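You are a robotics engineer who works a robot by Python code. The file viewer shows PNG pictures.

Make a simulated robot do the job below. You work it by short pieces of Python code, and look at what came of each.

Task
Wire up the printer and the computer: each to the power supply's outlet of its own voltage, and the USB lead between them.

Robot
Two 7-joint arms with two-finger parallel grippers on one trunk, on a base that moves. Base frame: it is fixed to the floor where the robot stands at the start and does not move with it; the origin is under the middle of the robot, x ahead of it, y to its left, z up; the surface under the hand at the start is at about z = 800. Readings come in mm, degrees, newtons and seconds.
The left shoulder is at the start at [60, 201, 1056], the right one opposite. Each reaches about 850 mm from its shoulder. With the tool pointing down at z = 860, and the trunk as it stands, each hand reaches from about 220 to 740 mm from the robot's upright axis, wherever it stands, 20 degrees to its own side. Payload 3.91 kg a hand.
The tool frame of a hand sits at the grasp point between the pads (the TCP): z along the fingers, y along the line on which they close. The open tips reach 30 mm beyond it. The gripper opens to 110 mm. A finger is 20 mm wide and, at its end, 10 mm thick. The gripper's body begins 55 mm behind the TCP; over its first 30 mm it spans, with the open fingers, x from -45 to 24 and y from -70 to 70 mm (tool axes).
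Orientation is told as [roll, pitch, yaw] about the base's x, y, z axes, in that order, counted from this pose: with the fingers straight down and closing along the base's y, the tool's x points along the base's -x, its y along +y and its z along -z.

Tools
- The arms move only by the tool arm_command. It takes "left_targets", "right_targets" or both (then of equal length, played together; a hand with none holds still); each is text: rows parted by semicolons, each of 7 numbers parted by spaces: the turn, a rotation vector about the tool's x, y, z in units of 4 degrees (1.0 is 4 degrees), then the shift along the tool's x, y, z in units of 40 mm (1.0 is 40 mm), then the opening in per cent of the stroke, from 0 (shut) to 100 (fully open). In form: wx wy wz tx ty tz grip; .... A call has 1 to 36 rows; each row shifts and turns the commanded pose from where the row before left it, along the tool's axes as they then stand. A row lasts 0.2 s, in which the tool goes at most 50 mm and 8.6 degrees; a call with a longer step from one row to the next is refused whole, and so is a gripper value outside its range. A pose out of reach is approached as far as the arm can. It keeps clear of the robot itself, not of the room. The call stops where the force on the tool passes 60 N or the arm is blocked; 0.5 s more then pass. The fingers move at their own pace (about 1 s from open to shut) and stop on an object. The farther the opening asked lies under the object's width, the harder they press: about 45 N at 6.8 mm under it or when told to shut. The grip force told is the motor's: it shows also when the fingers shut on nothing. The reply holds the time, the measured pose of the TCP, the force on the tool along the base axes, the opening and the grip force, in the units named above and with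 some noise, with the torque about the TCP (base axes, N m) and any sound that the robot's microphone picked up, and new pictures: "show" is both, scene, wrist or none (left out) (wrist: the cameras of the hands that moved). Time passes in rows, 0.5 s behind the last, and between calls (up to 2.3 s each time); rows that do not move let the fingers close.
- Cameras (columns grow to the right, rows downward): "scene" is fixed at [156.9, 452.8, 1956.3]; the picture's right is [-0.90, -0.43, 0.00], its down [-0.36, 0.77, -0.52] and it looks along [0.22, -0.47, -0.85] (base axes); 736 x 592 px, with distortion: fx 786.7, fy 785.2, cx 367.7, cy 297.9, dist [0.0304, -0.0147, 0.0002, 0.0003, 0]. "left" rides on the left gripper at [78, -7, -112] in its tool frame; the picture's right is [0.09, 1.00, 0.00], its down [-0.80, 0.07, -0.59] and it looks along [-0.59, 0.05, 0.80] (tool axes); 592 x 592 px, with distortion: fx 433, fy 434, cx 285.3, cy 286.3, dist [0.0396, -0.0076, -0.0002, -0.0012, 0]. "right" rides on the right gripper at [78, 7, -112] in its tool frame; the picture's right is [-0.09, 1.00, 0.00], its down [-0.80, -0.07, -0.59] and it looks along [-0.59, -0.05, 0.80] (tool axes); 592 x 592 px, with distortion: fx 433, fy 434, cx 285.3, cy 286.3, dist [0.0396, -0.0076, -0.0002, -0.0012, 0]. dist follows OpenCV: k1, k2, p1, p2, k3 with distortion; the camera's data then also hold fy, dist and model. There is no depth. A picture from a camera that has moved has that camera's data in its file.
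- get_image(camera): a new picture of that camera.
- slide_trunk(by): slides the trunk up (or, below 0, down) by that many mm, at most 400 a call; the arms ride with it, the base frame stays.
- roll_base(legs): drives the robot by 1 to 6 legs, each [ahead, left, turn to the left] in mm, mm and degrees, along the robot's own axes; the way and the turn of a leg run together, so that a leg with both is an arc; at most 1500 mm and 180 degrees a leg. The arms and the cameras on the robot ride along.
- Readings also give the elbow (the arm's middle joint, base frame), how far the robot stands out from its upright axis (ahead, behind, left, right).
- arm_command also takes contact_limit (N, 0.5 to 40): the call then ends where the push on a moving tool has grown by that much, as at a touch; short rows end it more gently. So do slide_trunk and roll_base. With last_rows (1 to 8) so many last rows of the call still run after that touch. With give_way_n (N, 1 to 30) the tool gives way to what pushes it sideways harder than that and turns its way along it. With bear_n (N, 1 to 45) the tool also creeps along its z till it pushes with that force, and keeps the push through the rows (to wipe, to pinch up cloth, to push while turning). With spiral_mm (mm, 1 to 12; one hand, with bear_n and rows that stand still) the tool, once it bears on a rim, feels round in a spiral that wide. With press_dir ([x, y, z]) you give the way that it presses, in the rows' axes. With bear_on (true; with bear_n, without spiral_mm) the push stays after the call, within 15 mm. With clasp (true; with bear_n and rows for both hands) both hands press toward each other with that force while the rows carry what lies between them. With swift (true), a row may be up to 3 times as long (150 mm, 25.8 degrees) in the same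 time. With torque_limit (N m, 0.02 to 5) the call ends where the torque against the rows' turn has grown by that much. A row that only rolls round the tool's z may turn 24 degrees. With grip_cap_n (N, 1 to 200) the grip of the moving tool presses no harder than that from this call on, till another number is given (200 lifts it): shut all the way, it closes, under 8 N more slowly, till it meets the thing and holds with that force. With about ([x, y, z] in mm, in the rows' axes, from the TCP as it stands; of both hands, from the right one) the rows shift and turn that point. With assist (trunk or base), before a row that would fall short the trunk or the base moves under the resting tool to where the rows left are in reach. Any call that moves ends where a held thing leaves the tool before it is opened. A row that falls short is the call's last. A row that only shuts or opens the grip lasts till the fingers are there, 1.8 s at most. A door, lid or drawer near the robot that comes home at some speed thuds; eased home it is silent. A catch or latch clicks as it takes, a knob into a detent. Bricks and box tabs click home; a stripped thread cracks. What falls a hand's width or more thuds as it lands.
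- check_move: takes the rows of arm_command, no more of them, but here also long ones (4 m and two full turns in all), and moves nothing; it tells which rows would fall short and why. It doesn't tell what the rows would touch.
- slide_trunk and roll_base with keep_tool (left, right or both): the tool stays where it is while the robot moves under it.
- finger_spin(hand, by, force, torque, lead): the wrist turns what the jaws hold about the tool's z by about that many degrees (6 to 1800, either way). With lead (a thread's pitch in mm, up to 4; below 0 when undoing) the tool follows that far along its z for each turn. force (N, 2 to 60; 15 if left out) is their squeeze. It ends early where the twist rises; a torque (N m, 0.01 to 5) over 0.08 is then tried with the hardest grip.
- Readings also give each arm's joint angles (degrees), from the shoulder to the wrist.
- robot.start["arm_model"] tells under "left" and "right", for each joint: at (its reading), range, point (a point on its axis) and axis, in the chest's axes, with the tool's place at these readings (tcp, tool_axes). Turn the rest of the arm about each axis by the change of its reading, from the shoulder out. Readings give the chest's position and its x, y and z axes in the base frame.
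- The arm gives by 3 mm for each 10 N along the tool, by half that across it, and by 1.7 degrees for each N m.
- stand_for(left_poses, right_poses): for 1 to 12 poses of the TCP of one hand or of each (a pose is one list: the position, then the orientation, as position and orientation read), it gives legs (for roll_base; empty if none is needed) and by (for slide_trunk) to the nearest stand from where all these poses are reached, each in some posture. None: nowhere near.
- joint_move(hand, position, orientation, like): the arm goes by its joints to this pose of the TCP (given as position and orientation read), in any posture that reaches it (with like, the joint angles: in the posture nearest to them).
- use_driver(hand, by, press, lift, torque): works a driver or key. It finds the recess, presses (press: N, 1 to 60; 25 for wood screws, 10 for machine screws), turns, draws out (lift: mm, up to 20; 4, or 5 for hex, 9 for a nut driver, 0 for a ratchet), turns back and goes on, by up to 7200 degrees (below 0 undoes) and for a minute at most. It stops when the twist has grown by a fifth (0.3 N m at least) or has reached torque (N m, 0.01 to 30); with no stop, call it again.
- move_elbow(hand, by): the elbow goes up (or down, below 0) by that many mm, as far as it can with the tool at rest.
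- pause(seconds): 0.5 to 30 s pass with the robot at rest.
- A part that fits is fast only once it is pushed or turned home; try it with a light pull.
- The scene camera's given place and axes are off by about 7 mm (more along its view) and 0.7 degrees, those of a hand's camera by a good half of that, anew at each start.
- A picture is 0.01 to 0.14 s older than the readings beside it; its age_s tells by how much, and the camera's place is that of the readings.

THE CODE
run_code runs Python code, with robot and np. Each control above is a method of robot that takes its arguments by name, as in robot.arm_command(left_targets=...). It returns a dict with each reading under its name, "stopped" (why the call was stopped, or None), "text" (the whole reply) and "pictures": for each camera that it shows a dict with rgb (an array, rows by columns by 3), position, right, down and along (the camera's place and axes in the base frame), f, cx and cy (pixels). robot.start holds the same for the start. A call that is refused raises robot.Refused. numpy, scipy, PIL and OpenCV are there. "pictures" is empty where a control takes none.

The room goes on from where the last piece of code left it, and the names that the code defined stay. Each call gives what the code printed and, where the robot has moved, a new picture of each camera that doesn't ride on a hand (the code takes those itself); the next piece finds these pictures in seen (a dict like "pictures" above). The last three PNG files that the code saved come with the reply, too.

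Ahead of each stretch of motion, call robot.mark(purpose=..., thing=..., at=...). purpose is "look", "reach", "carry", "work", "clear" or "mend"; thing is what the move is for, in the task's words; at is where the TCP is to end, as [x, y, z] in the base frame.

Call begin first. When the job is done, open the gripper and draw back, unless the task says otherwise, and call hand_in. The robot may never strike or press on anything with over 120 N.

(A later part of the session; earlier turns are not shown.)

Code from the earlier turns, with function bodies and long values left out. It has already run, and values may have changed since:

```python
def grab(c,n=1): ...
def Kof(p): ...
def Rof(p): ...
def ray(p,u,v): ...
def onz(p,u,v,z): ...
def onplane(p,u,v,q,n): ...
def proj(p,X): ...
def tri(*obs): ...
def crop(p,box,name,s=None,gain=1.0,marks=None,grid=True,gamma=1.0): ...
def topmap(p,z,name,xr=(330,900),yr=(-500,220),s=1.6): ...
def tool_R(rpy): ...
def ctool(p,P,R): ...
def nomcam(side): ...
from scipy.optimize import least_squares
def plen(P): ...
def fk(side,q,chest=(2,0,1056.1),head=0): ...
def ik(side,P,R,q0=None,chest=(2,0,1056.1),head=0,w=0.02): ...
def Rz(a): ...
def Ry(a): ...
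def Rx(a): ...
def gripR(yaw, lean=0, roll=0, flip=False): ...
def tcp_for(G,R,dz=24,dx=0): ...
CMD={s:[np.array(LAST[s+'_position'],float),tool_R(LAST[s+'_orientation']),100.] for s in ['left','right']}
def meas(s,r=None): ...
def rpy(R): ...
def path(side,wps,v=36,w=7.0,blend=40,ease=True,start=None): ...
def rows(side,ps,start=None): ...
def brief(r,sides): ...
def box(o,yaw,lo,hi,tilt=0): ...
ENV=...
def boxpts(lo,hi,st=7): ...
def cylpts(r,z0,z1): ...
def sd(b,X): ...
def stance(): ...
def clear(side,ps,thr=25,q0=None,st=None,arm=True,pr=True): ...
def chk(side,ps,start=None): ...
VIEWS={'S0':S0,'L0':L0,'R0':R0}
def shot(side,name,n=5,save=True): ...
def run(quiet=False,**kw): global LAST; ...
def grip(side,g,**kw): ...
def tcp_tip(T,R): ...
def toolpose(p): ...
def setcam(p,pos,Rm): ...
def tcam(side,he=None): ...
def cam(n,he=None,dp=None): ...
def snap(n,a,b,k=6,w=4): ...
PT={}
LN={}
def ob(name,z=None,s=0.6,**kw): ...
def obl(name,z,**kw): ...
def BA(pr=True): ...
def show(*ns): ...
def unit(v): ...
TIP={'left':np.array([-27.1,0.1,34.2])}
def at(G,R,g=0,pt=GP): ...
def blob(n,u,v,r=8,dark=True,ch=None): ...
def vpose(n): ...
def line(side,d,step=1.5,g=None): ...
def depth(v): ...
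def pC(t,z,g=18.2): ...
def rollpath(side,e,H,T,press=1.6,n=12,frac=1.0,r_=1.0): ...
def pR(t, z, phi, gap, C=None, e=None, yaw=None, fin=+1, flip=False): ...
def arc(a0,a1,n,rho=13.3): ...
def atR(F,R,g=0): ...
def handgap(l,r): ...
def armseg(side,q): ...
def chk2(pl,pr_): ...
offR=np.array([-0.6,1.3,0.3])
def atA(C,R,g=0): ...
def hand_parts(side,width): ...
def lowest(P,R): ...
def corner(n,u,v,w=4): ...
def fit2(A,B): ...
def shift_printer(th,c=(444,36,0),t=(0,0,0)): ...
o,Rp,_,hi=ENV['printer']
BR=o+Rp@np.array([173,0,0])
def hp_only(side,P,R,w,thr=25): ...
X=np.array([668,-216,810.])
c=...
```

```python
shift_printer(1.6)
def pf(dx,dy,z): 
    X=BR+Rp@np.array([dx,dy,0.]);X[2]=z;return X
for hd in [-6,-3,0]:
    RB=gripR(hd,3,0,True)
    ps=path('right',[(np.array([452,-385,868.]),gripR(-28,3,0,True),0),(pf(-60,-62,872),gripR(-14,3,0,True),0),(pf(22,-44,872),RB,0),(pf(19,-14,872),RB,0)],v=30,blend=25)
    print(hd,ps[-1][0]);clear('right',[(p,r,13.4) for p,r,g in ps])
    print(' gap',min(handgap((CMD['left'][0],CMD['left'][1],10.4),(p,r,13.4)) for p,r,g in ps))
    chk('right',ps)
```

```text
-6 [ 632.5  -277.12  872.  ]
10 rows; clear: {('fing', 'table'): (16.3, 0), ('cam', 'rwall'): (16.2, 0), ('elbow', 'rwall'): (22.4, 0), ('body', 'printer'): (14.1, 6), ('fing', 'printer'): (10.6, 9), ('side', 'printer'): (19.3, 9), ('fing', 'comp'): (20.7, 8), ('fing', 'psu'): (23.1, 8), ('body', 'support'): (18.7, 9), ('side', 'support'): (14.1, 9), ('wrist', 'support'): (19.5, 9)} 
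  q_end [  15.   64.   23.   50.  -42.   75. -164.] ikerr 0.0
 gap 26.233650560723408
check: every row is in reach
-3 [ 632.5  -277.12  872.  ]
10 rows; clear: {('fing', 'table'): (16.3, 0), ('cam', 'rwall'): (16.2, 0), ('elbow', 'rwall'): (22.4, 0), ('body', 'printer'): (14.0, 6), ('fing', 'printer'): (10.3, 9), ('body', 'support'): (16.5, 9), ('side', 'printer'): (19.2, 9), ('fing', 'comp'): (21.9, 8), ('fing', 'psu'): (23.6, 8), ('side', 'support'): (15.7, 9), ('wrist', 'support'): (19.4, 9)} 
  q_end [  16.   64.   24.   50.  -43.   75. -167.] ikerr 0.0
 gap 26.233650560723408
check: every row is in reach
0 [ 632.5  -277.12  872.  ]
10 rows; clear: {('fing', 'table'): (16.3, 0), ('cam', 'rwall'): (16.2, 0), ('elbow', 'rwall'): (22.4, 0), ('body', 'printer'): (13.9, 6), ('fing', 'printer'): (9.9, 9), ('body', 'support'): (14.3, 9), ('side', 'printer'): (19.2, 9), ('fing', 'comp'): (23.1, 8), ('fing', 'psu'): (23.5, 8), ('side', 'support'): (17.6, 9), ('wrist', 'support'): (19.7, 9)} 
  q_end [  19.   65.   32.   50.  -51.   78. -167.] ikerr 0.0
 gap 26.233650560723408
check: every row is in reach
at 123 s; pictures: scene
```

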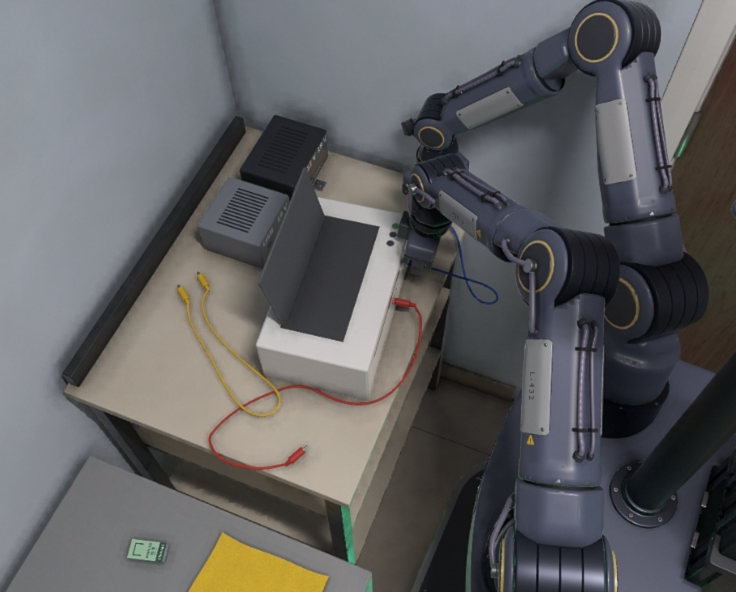

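```python
RB=gripR(-5,3,0,True)
ps=path('right',[(np.array([452,-383,868.]),gripR(-28,3,0,True),0),(pf(-60,-60,872),gripR(-14,3,0,True),0),(pf(22,-44,872),RB,0),(pf(19,-14,872)-offR,RB,0)],v=24,blend=22)
robot.mark(purpose='reach',thing='printer (back it up from behind while the USB plug is pressed home)',at=ps[-1][0].tolist())
r=run(right=ps)
print(r['left_contact_force'])
R21=shot('right','R21');S26=shot('scene','S26')
```

```text
t 126.2 stopped: None
right P [633.8, -277.4, 870.1] rpy [0.0, -2.8, 174.8] F [0.7, 0.1, -0.4] T [-0.02, -0.05, -0.03] w 14.7 gf 44.8 
  q [15.6, 62.6, 23.2, 51.5, -42.4, 74.5, -164.3] elbow [350.9, -332.4, 1173.9] cmd [ 633.1  -278.42  871.7 ] [  0.  -3. 175.]
  > right joints allow a turn about the tool's z of: [160.0, -10.0]
[-4.5, -1.9, -2.1]
at 126 s; pictures: scene, R21.png, S26.png
```

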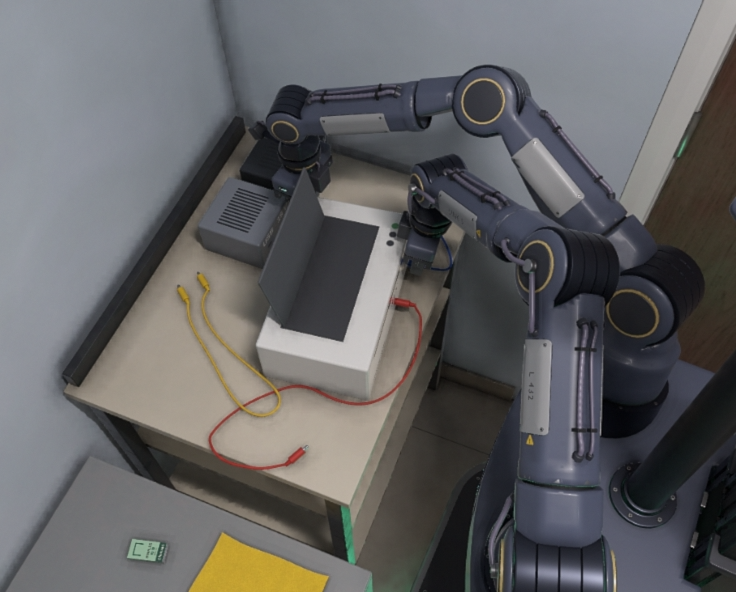

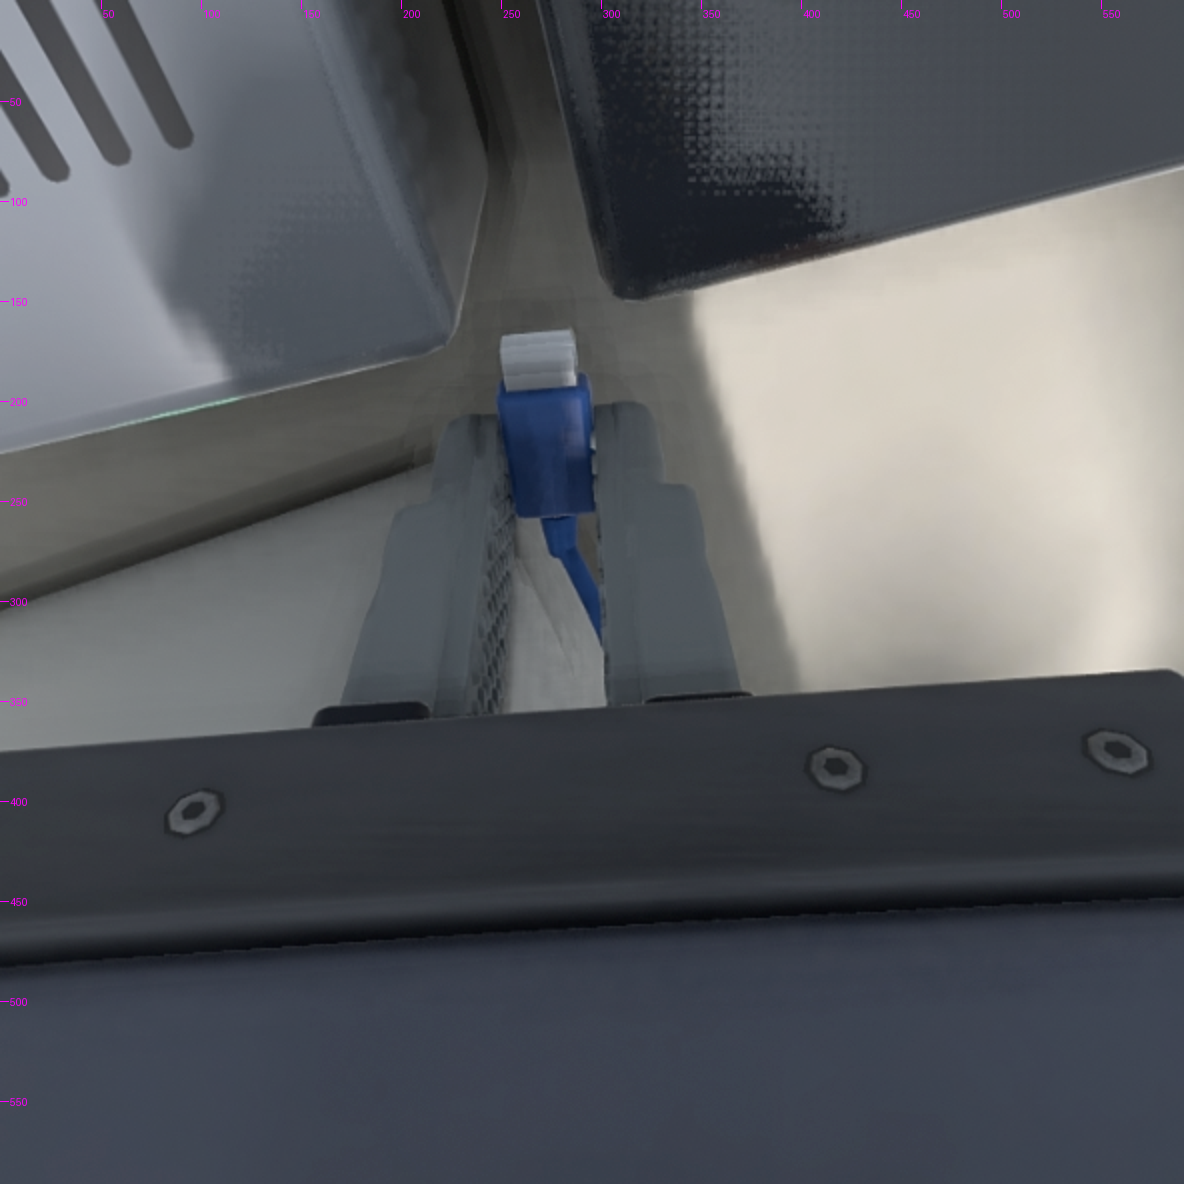

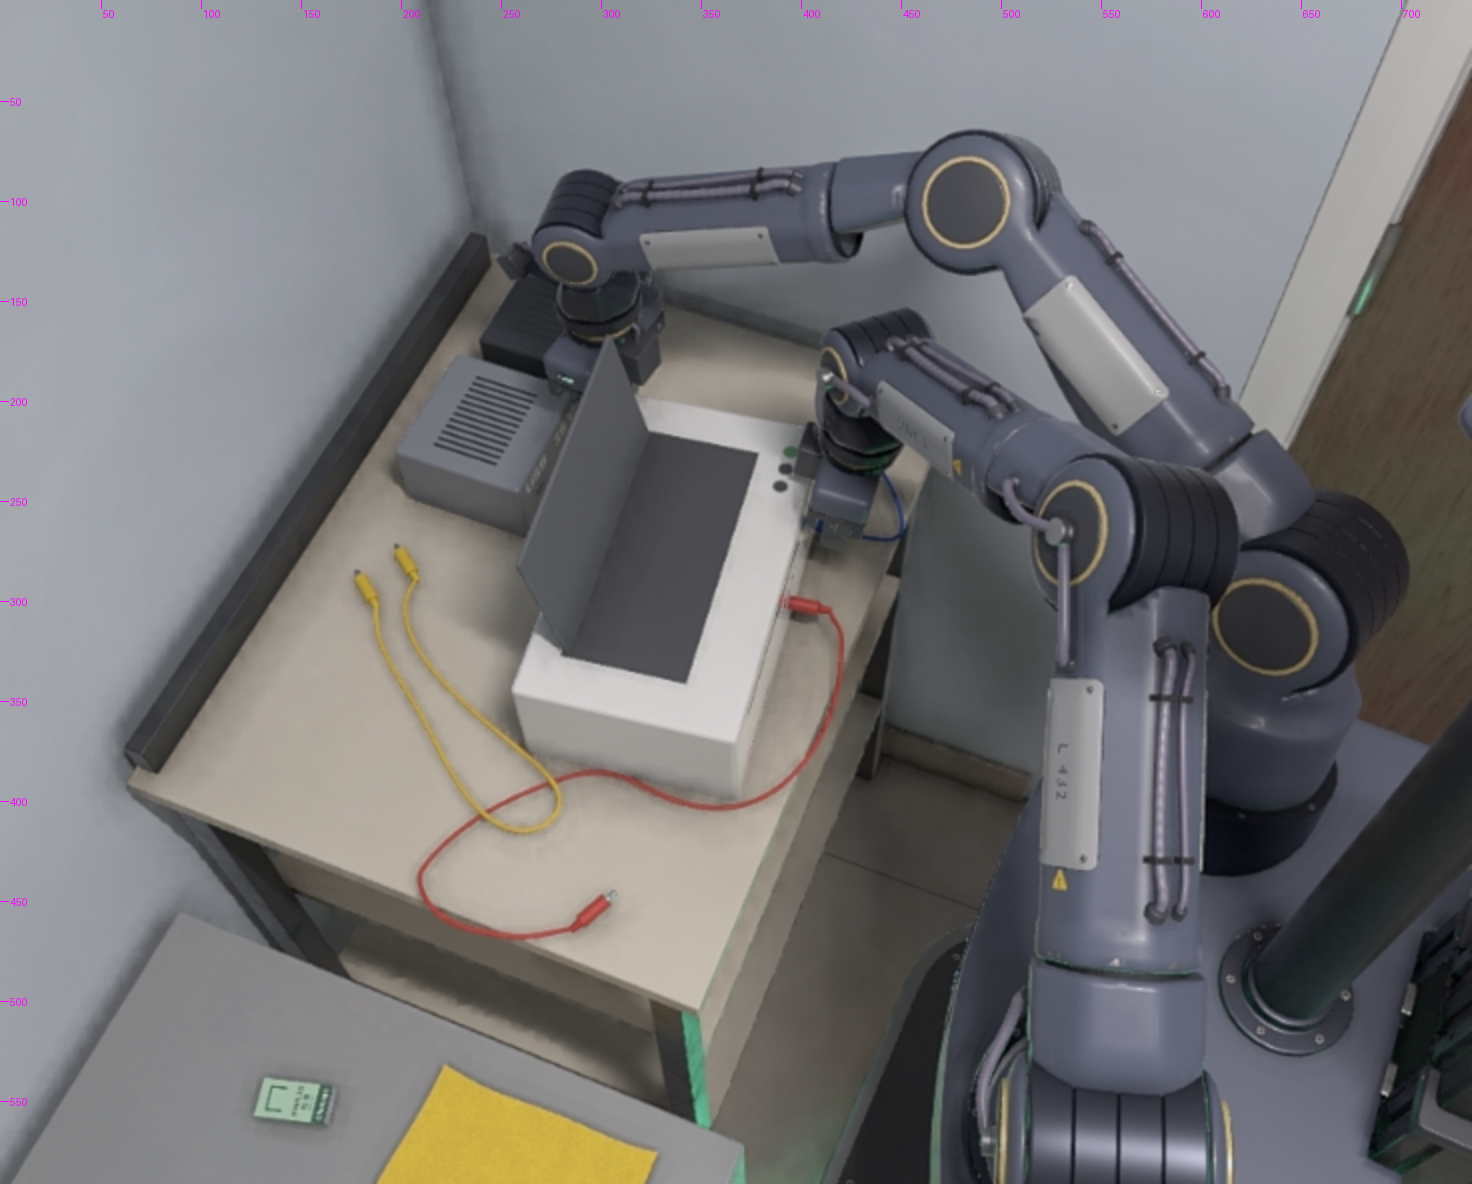

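```python
c=cam('R21')
def pj(c,X): return proj(c,np.array(X,float)).ravel()
mk=[pj(c,pf(0,0,z)) for z in (800,820,840,860,880,900)]+[pj(c,pf(0,y,800)) for y in (20,40,60,80,100)]
oc,Rc_,_,_=ENV['comp'];op,Rq,_,_=ENV['psu']
mk+=[pj(c,oc+Rc_@[0,y,73]) for y in (-118,-100,-80,-60)]+[pj(c,oc+Rc_@[0,-118,0])]+[pj(c,op+Rq@[0,y,73]) for y in (0,-20,-40,-60)]
crop(c,(0,0,592,400),'a.png',marks=mk,gamma=0.7,s=2)
crop(c,(200,200,340,370),'b.png',marks=mk,gamma=0.8)
e=snap('R21',(10,300),(200,236));print(np.array([onz(c,u,v,800) for u,v in e]).round(1))
print([(Rp.T@(onz(c,u,v,800)-BR)).round(1) for u,v in e])
```

```text
[[ 586.  -125.   800. ]
 [ 590.5 -148.7  800. ]
 [ 594.8 -171.6  800. ]
 [ 599.  -193.6  800. ]
 [ 603.  -214.8  800. ]
 [ 606.8 -235.3  800. ]]
[array([  0.8, 144. ,   0. ]), array([  0.9, 119.9,   0. ]), array([ 1. , 96.6,  0. ]), array([ 1.1, 74.2,  0. ]), array([ 1.2, 52.6,  0. ]), array([ 1.3, 31.8,  0. ])]
at 126 s; pictures: a.png, b.png
```

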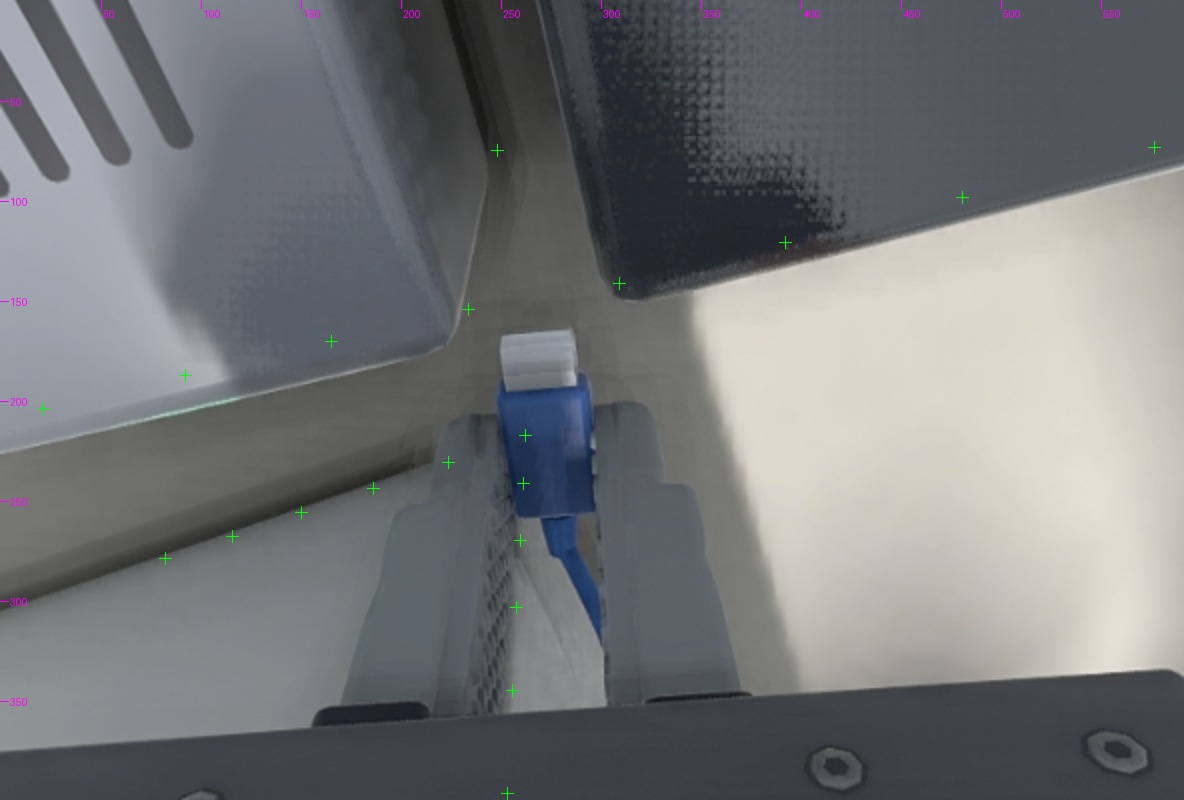

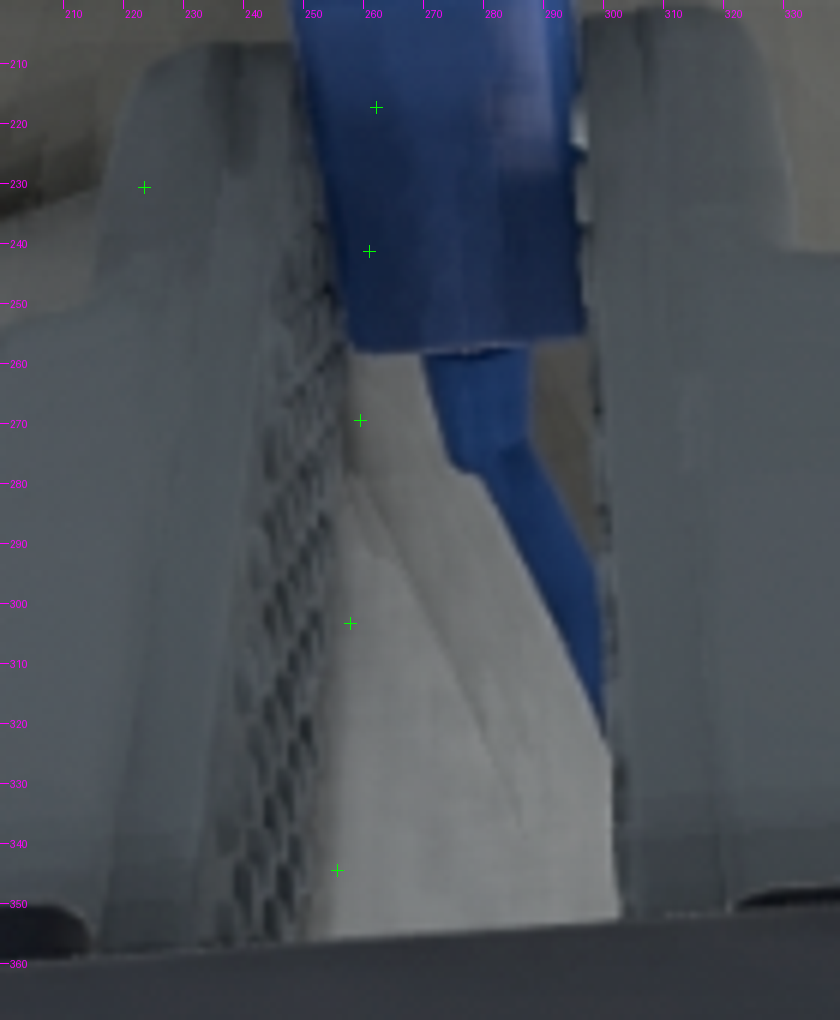

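```python
def dirv(a): return np.array([np.cos(np.radians(a)),np.sin(np.radians(a)),0.])
P0,R0c,_=CMD['right']
ps=[(P0+dirv(190.4)*d,R0c,0) for d in np.linspace(0,12,5)[1:]]
P1=ps[-1][0];ps+=[(P1+dirv(197)*d,R0c,0) for d in np.arange(1.25,20.1,1.25)]
robot.mark(purpose='work',thing='USB lead: press the small plug home in the printer, backing the printer',at=ps[-1][0].tolist())
r=run(right=ps,contact_limit=22)
print('left',r['left_position'],r['left_contact_force'],r['left_wrist_torque'])
L26=shot('left','L26',save=False);R22=shot('right','R22',save=False)
crop(L26,(225,240,315,360),'a.png',gamma=0.6);crop(R22,(0,0,592,400),'b.png',gamma=0.7,s=2)
c=cam('R22');e=snap('R22',(10,285),(190,222),w=14);print([(Rp.T@(onz(c,u,v,800)-BR)).round(1) for u,v in e])
```

```text
t 129.8 stopped: stopped in row 15 (right hand): the force on the tool changed by as much as was asked; the commanded pose now lies on the row's line, as far along as the tool got
right P [616.1, -285.2, 870.8] rpy [0.0, -2.3, 174.5] F [2.0, 0.4, -0.1] T [-0.02, 0.0, 0.0] w 14.7 gf 44.7 
  q [17.7, 59.2, 23.1, 58.0, -42.4, 71.3, -163.0] elbow [336.6, -343.9, 1188.6] cmd [ 615.25 -282.43  871.7 ] [  0.  -3. 175.]
  > right joints allow a turn about the tool's z of: [190.0, -10.0]
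  > heard: snap
  > stopped in row 15 (right hand): the force on the tool changed by as much as was asked; the commanded pose now lies on the row's line, as far along as the tool got
left [404.6, -253.3, 863.1] [-3.8, 0.0, -0.6] [0.05, 0.04, 0.0]
[array([ -5.1, 130.5,   0. ]), array([ -5.9, 108.9,   0. ]), array([-6.7, 87.9,  0. ]), array([-7.4, 67.5,  0. ]), array([-8. , 47.7,  0. ]), array([-8.6, 28.6,  0. ])]
at 130 s; pictures: scene, a.png, b.png
```

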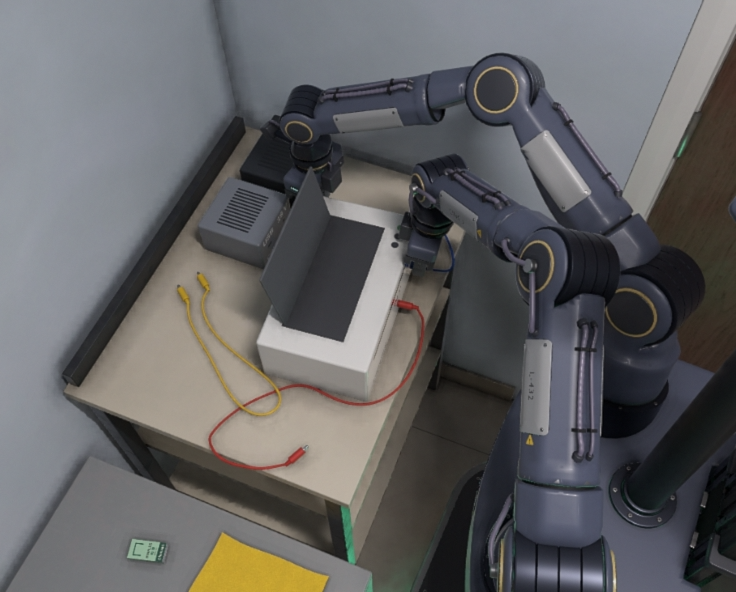

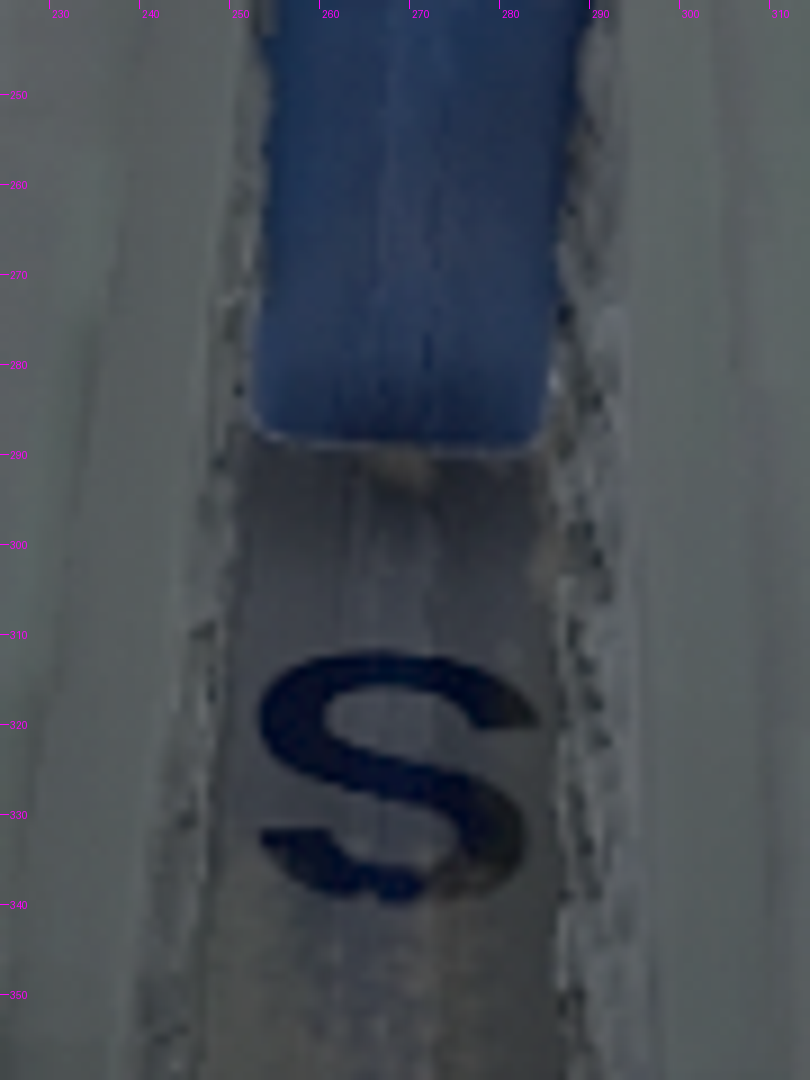

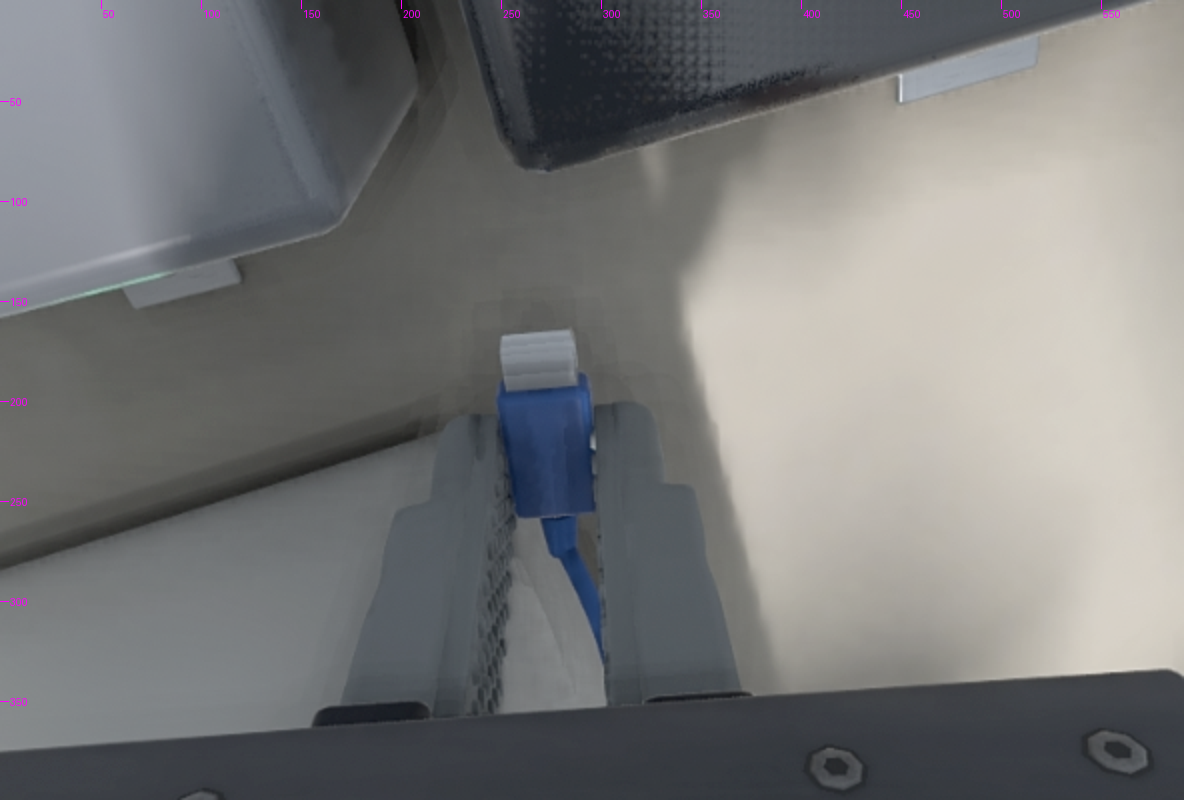

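```python
CMD['left'][0]=np.array([404.8,-252.9,864.3])
CMD['right'][0]=np.array([615.3,-285.9,871.3])
ps=line('left',dirv(188.7)*3.6,0.6);ps+=[ps[-1]]*3
robot.mark(purpose='work',thing='USB lead: light pull on the small plug in the printer',at=ps[-1][0].tolist())
r=run(left=ps,contact_limit=8)
print('right',r['right_position'],r['right_contact_force'])
L27=shot('left','L27',save=False)
crop(L27,(225,240,315,360),'a.png',gamma=0.6)
```

```text
t 131.7 stopped: None
left P [404.3, -253.3, 862.9] rpy [0.7, -5.4, 9.0] F [5.8, 0.4, -0.5] T [-0.03, -0.1, -0.02] w 11.4 gf 45.2 
  q [-71.5, 81.8, -37.9, 61.2, 25.6, 60.1, 50.5] elbow [168.4, -77.4, 1209.0] cmd [ 401.24 -253.44  864.3 ] [ 0.  -6.2  8.8]
  > left joints allow a turn about the tool's z of: [260.0, -130.0]
right [616.3, -285.2, 870.8] [0.3, 0.6, 0.6]
at 132 s; pictures: scene, a.png
```

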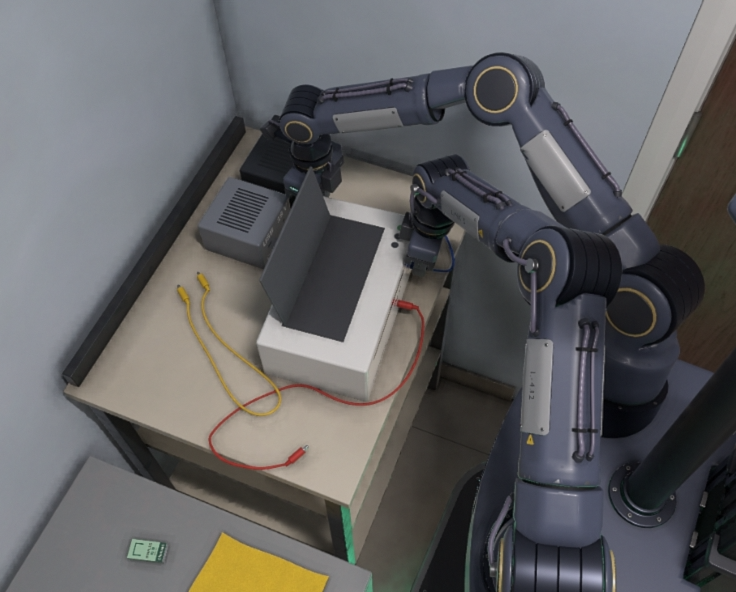

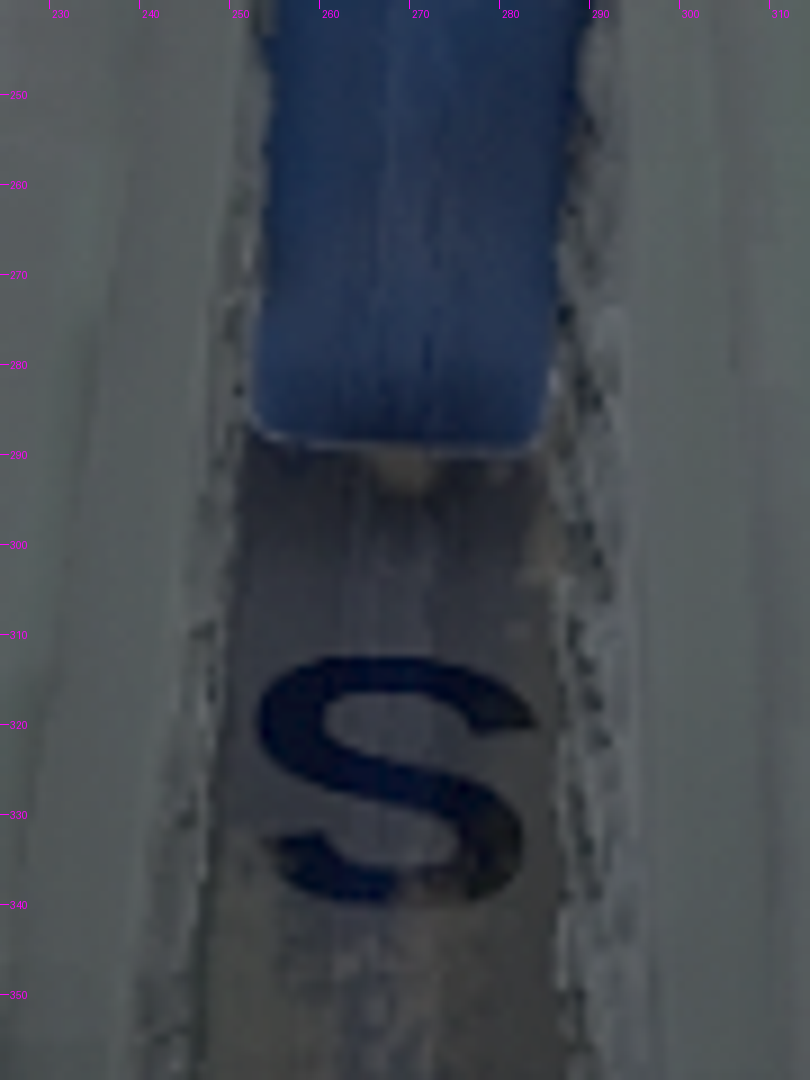

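```python
S27=shot('scene','S27',n=16,save=False)
crop(S27,(245,195,300,270),'a.png',gamma=0.7,gain=1.6)
crop(VIEWS['S0'],(245,195,300,270),'b.png',gamma=0.7,gain=1.6)
crop(VIEWS['R3'],(0,0,300,260),'c.png',gamma=0.6)
print(list(PT.keys()),list(LN.keys()) if hasattr(LN,'keys') else len(LN))
```

```text
['A_rear', 'B_rear', 'A_tipc', 'B_tipc', 'A_br', 'B_br', 'st0', 'st1', 'st2', 'st3', 'cloth', 'prn_bBL', 'psu_screw', 'trayFR', 'trayFL', 'usbC_tip', 'psuTLF', 'Y1_rear', 'p24', 'pUSB', 'btn', 'btn2', 'btn3', 'tabFR', 'tabFL', 'C_tf', 'C_tr', 'A_tf', 'A_tr', 'C_re', 'A_re', 'prn_bFR', 'supTL', 'supBL', 'C2re'] ['tableL', 'tableF', 'prnF']
at 132 s; pictures: a.png, b.png, c.png
```

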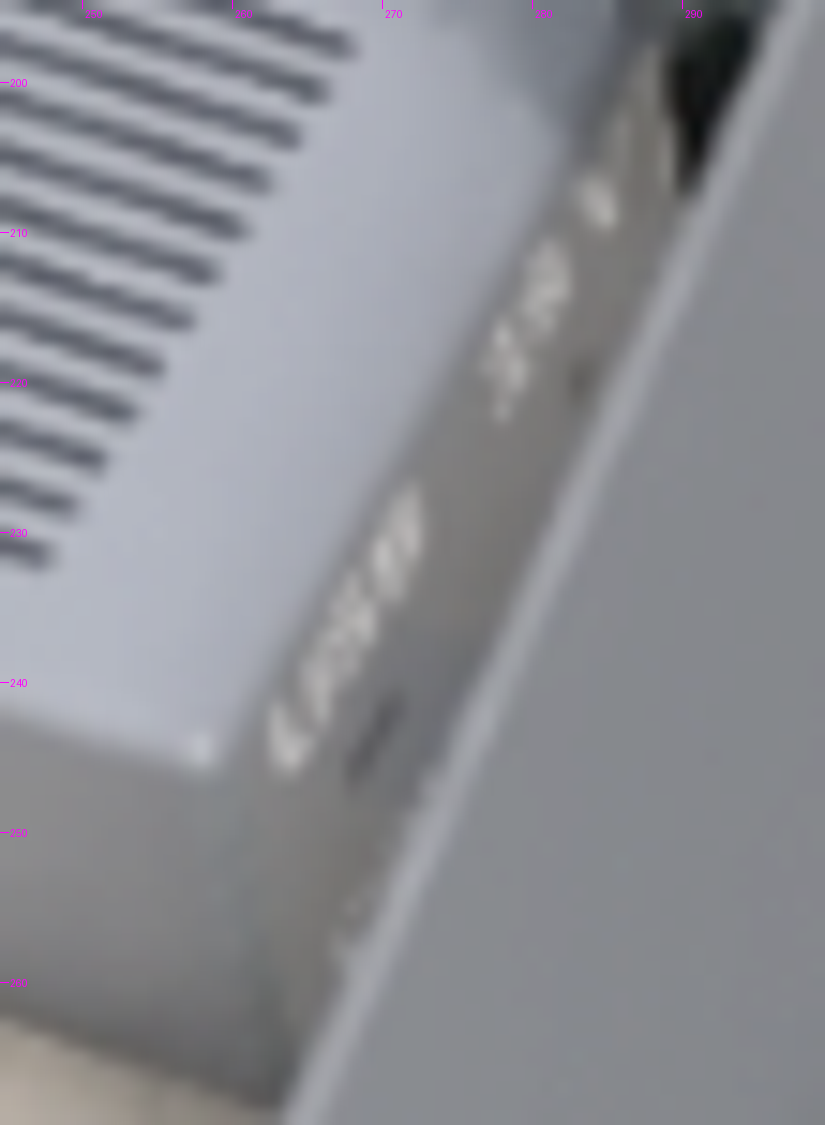

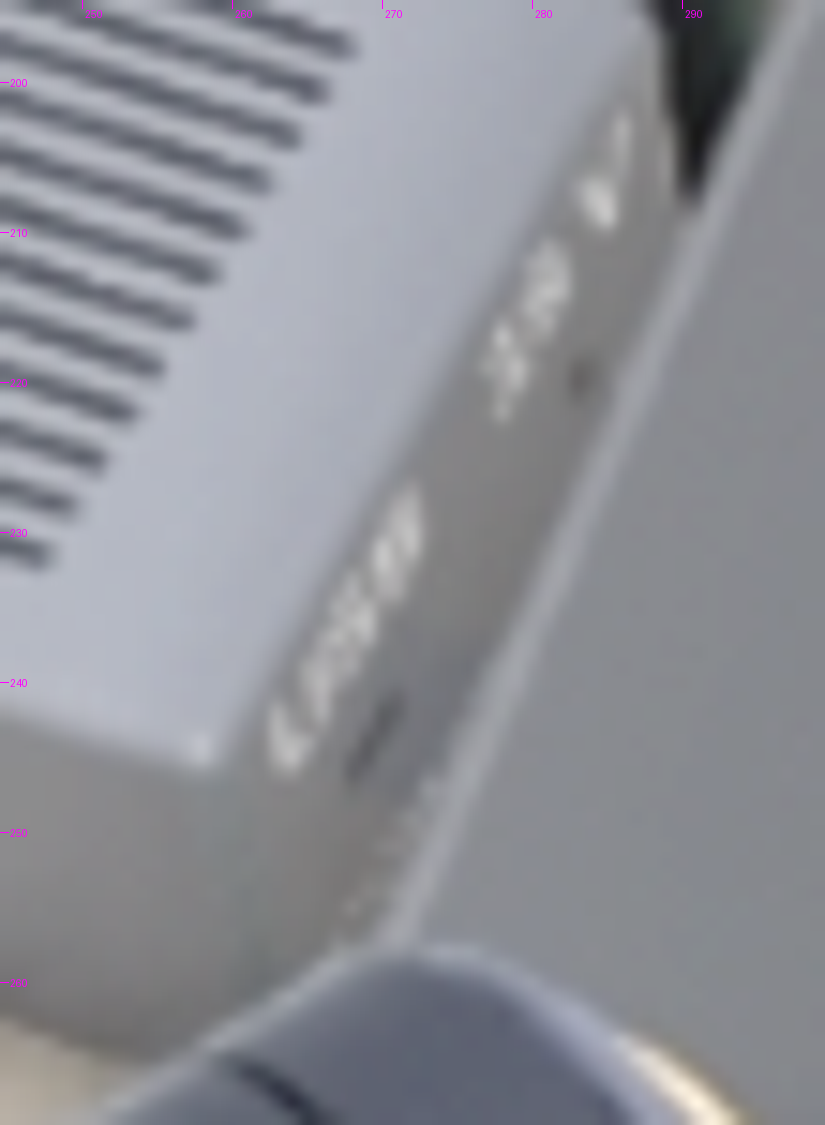

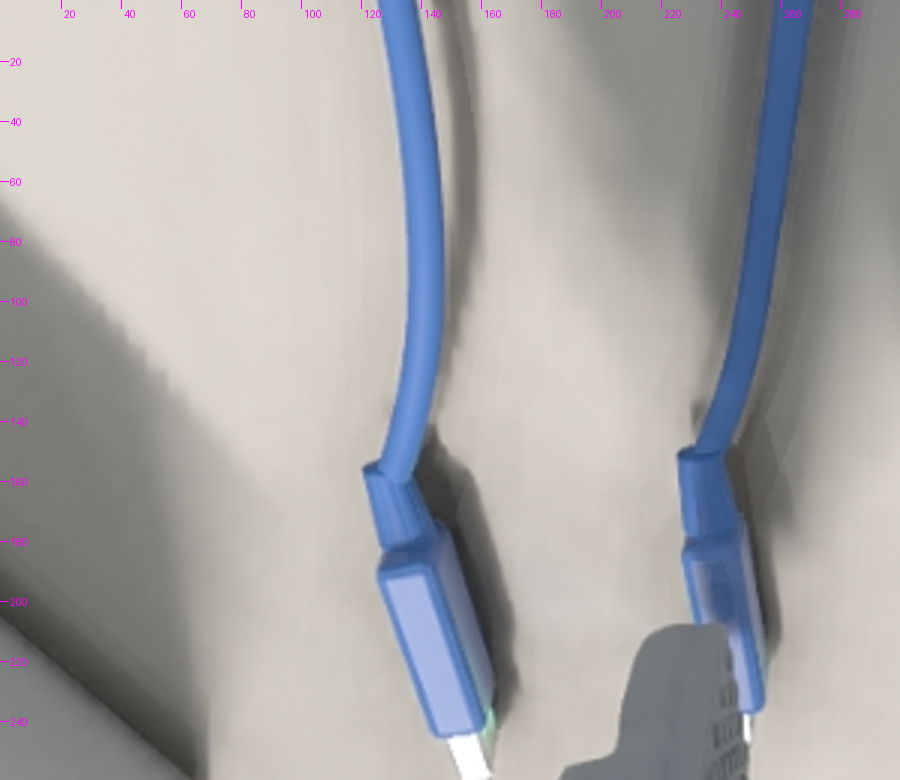

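```python
crop(VIEWS['S0'],(195,165,305,275),'a.png',gamma=0.8,gain=1.3)
crop(VIEWS['R21'],(0,0,260,240),'b.png',gamma=0.8)
crop(VIEWS['R22'],(0,0,280,180),'c.png',gamma=0.7)
show('psu_screw','psuTLF','p24','pUSB');print(PT['psuTLF'],PT['psu_screw'])
```

```text
psu_screw [ 660.13 -366.94  802.03] +- [1.24 0.97 0.93]
psuTLF [ 672.48 -295.51  872.7 ] +- [3.03 1.84 3.55]
p24 [ 411.75 -170.01  840.45] +- [0.51 0.4  0.63]
pUSB [ 424.27 -249.06  840.35] +- [0.38 0.34 0.55]
{'R0': (211, 358.5, 1), 'S0': (292.5, 186, 1)} {'R0': (159.5, 313.5, 1), 'S0': (319.5, 185.5, 0.7), 'R1': (347, 328.5, 1)}
at 132 s; pictures: a.png, b.png, c.png
```

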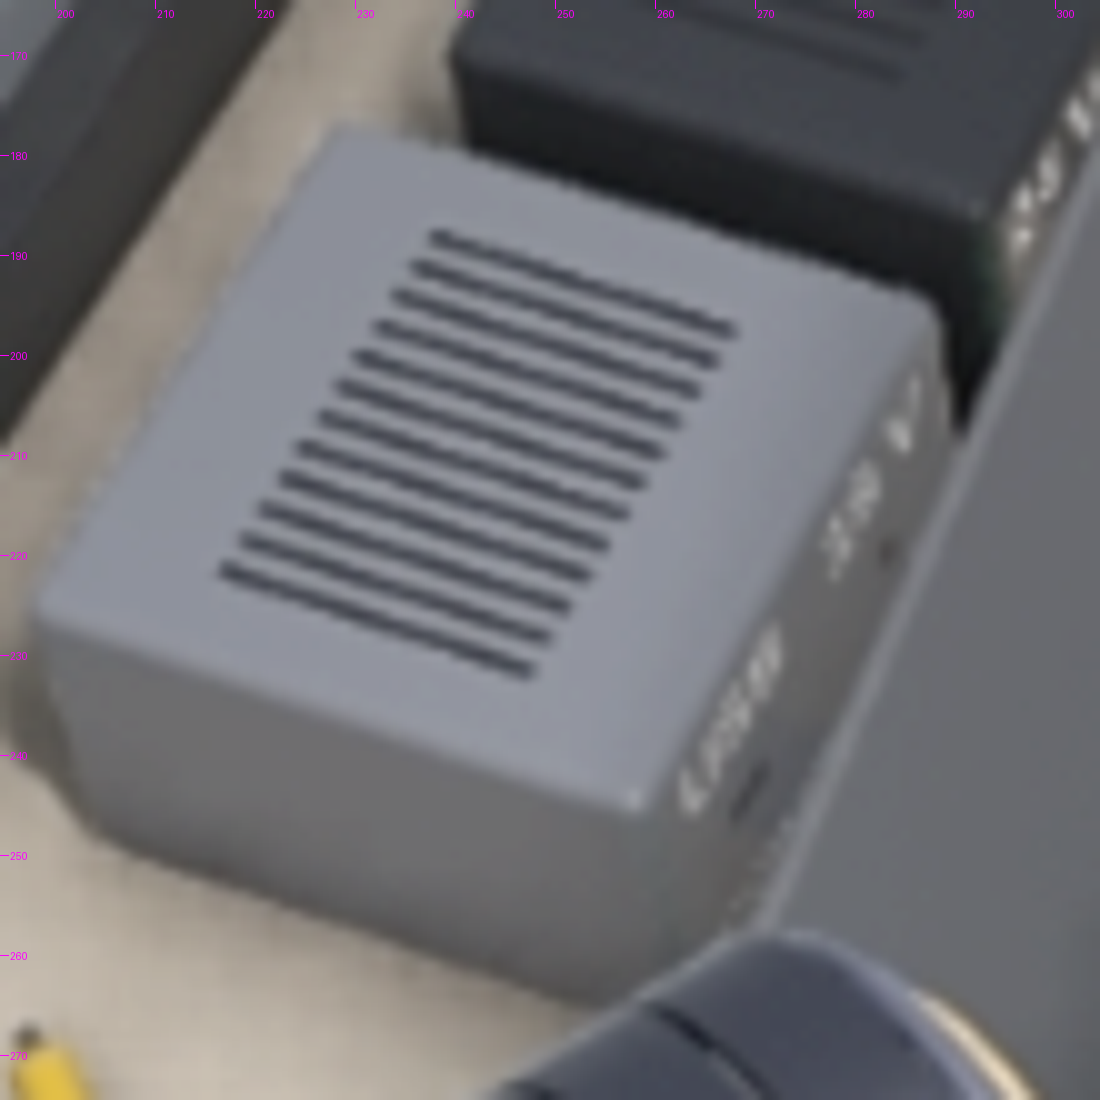

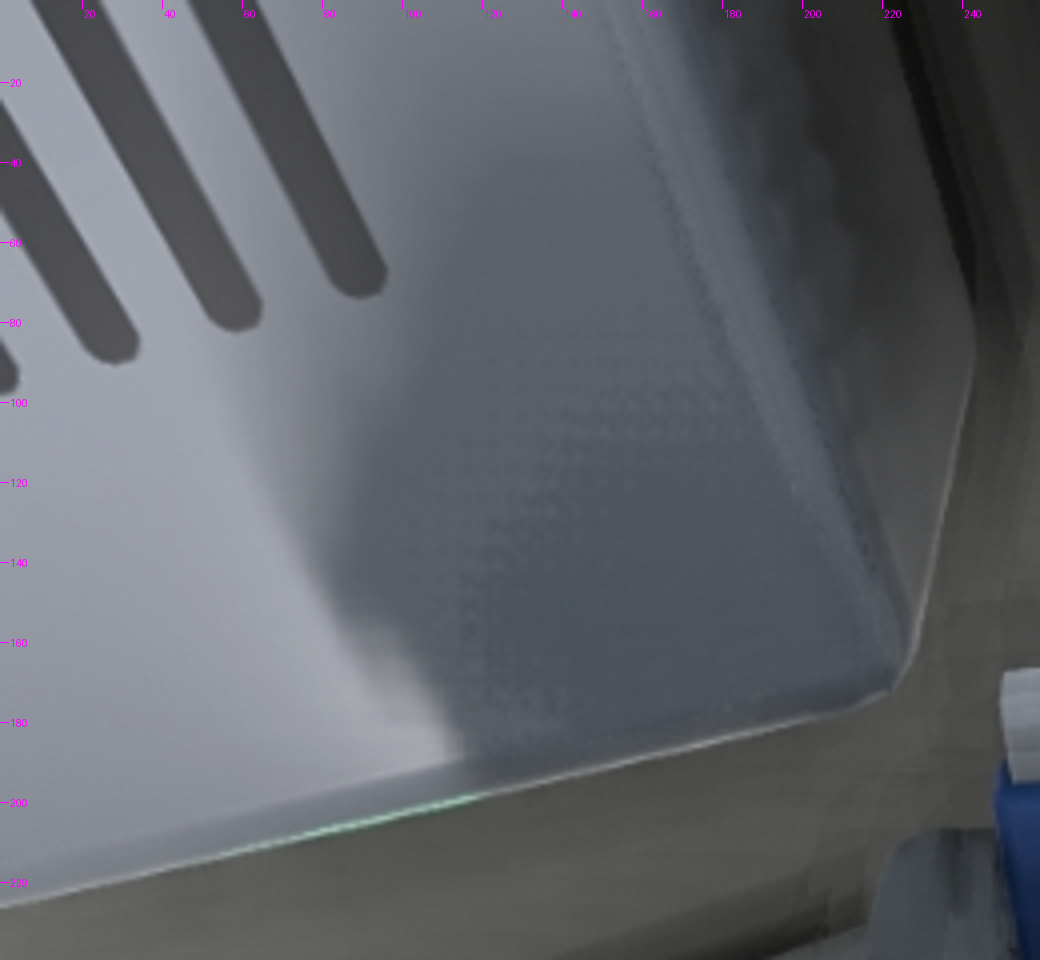

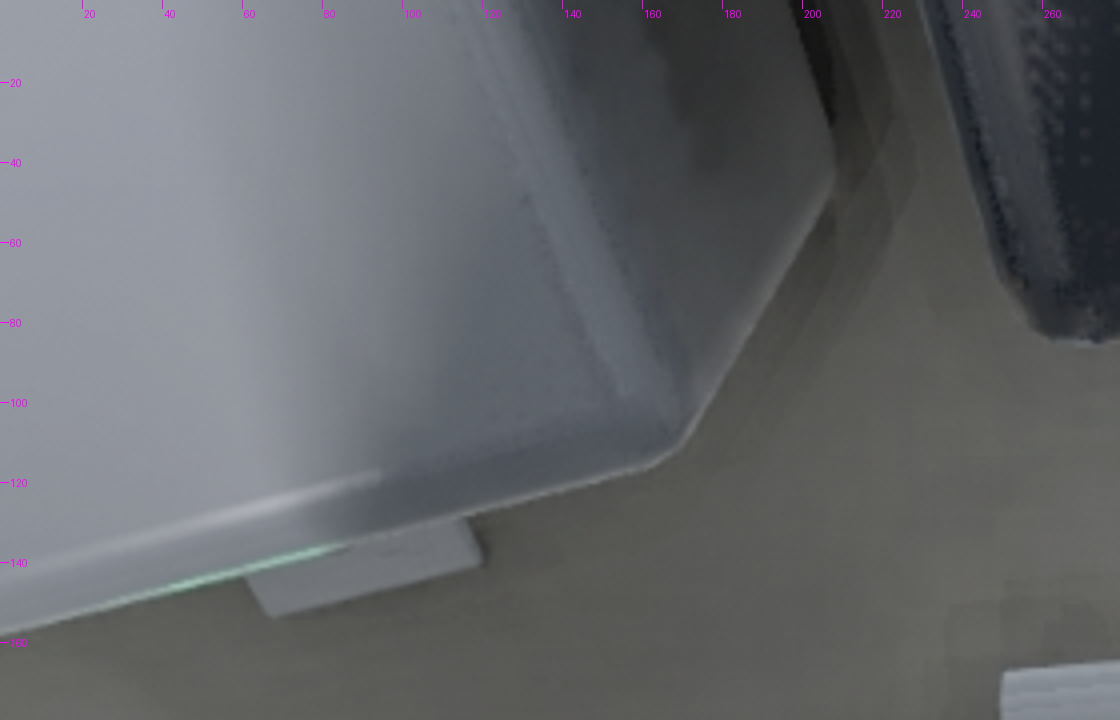

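```python
ob('v1',R21=(92,73,1.0),S0=(268.2,197.7,0.4));ob('v2',R21=(61,81.5,1.0),S0=(266.3,200.7,0.4));ob('v3',R21=(30.5,89.5,1.0),S0=(264.5,203.7,0.4))
BA();show('v1','v2','v3','psu_screw')
def edge_fit(obs,top,rf):
    # silhouette rays tangent to a fillet of radius rf; returns yaw and a point on the face
    rays=[(cam(n)['position'],unit(np.ravel(onz(cam(n),u,v,800))-cam(n)['position'])) for n,e in obs for u,v in e]
    def f(x):
        a=dirv(x[0]);A=np.array([x[1],x[2] if len(x)>2 else Y0,top-rf])+a*rf;D=dirv(x[0]+90);o=[]
        for C,d in rays:
            nn=unit(np.cross(D,d));nn=nn*np.sign(nn@a);o.append((A-C)@nn-rf)
        return np.array(o)
    s=least_squares(f,[3,668]);return s.x,s.fun
eC1=snap('R21',(8,223),(200,179));eC2=snap('R22',(6,156),(150,119))
eP1=snap('R21',(335,147),(585,83));eP2=snap('R22',(290,80),(440,38))
for top in (871,872,873,874):
  for rf in (3,4.5):
    Y0=-216;a,b=edge_fit([('R21',eC1),('R22',eC2)],top,rf)
    Y0=-367;a2,b2=edge_fit([('R21',eP1),('R22',eP2)],top,rf)
    print(top,rf,'comp',a,b[:6].mean().round(2),b[6:].mean().round(2),'psu',a2,b2[:6].mean().round(2),b2[6:].mean().round(2))
c=cam('R22')
print('bracket',onz(c,67.5,153.5,802),onz(c,120,140.5,802),'psu br',onz(c,450,51,802),onz(c,518,32,802))
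print('comp base right',[onz(cam('R21'),u,v,800) for u,v in [(224,8),(242,72)]],[onz(c,u,v,800) for u,v in [(197,5),(208,38)]])
```

```text
left [2.71, 5.1, 3.6, 0.07, -0.44, 0.19] +- [0.35, 0.41, 0.63, 0.11, 0.11, 0.1]
right [-2.36, 1.97, 2.18, -0.45, -0.3, 0.15] +- [0.42, 0.5, 0.59, 0.14, 0.12, 0.09]
scene [3.26, 6.43, -1.42, 0.06, -0.51, -0.11] +- [3.73, 3.42, 2.73, 0.15, 0.16, 0.1]
tip dz,dx [-3.25  0.59] cost 62.0 n 251
big res {('prn_bBL', 'L0'): [0.5, 1.4], ('prn_bBL', 'L1'): [0.6, -3.6], ('prn_bBL', 'L6'): [1.8, -0.1], ('prn_bFR', 'R1'): [-2.4, 0.7], ('prn_bFR', 'L12'): [1.4, -2.0], ('supBL', 'L4'): [2.0, -4.6]}
v1 [ 695.87 -250.84  876.77] +- [0.55 0.63 1.14]
v2 [ 695.45 -243.71  876.74] +- [0.55 0.65 1.1 ]
v3 [ 695.07 -236.6   876.69] +- [0.55 0.66 1.06]
psu_screw [ 659.92 -366.94  802.07] +- [1.23 0.97 0.93]
871 3 comp [  3.37 662.4 ] 0.05 -0.04 psu [  3.33 671.51] 0.06 -0.06
871 4.5 comp [  3.44 661.96] 0.13 -0.12 psu [  3.22 671.01] 0.14 -0.13
872 3 comp [  3.29 662.77] -0.03 0.03 psu [  3.44 671.92] -0.01 0.01
872 4.5 comp [  3.37 662.32] 0.05 -0.05 psu [  3.33 671.42] 0.07 -0.06
873 3 comp [  3.21 663.14] -0.11 0.1 psu [  3.56 672.35] -0.08 0.07
873 4.5 comp [  3.29 662.69] -0.03 0.03 psu [  3.44 671.84] -0.0 0.0
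874 3 comp [  3.13 663.51] -0.19 0.18 psu [  3.67 672.77] -0.15 0.14
874 4.5 comp [  3.21 663.06] -0.11 0.1 psu [  3.55 672.26] -0.07 0.07
bracket [ 640.29 -202.54  802.  ] [ 641.51 -225.68  802.  ] psu br [ 649.38 -355.44  802.  ] [ 650.67 -378.42  802.  ]
comp base right [array([ 693.8 , -271.44,  800.  ]), array([ 673.48, -272.56,  800.  ])] [array([ 679.41, -270.21,  800.  ]), array([ 669.44, -270.94,  800.  ])]
at 132 s; pictures: none, as the robot has not moved
```

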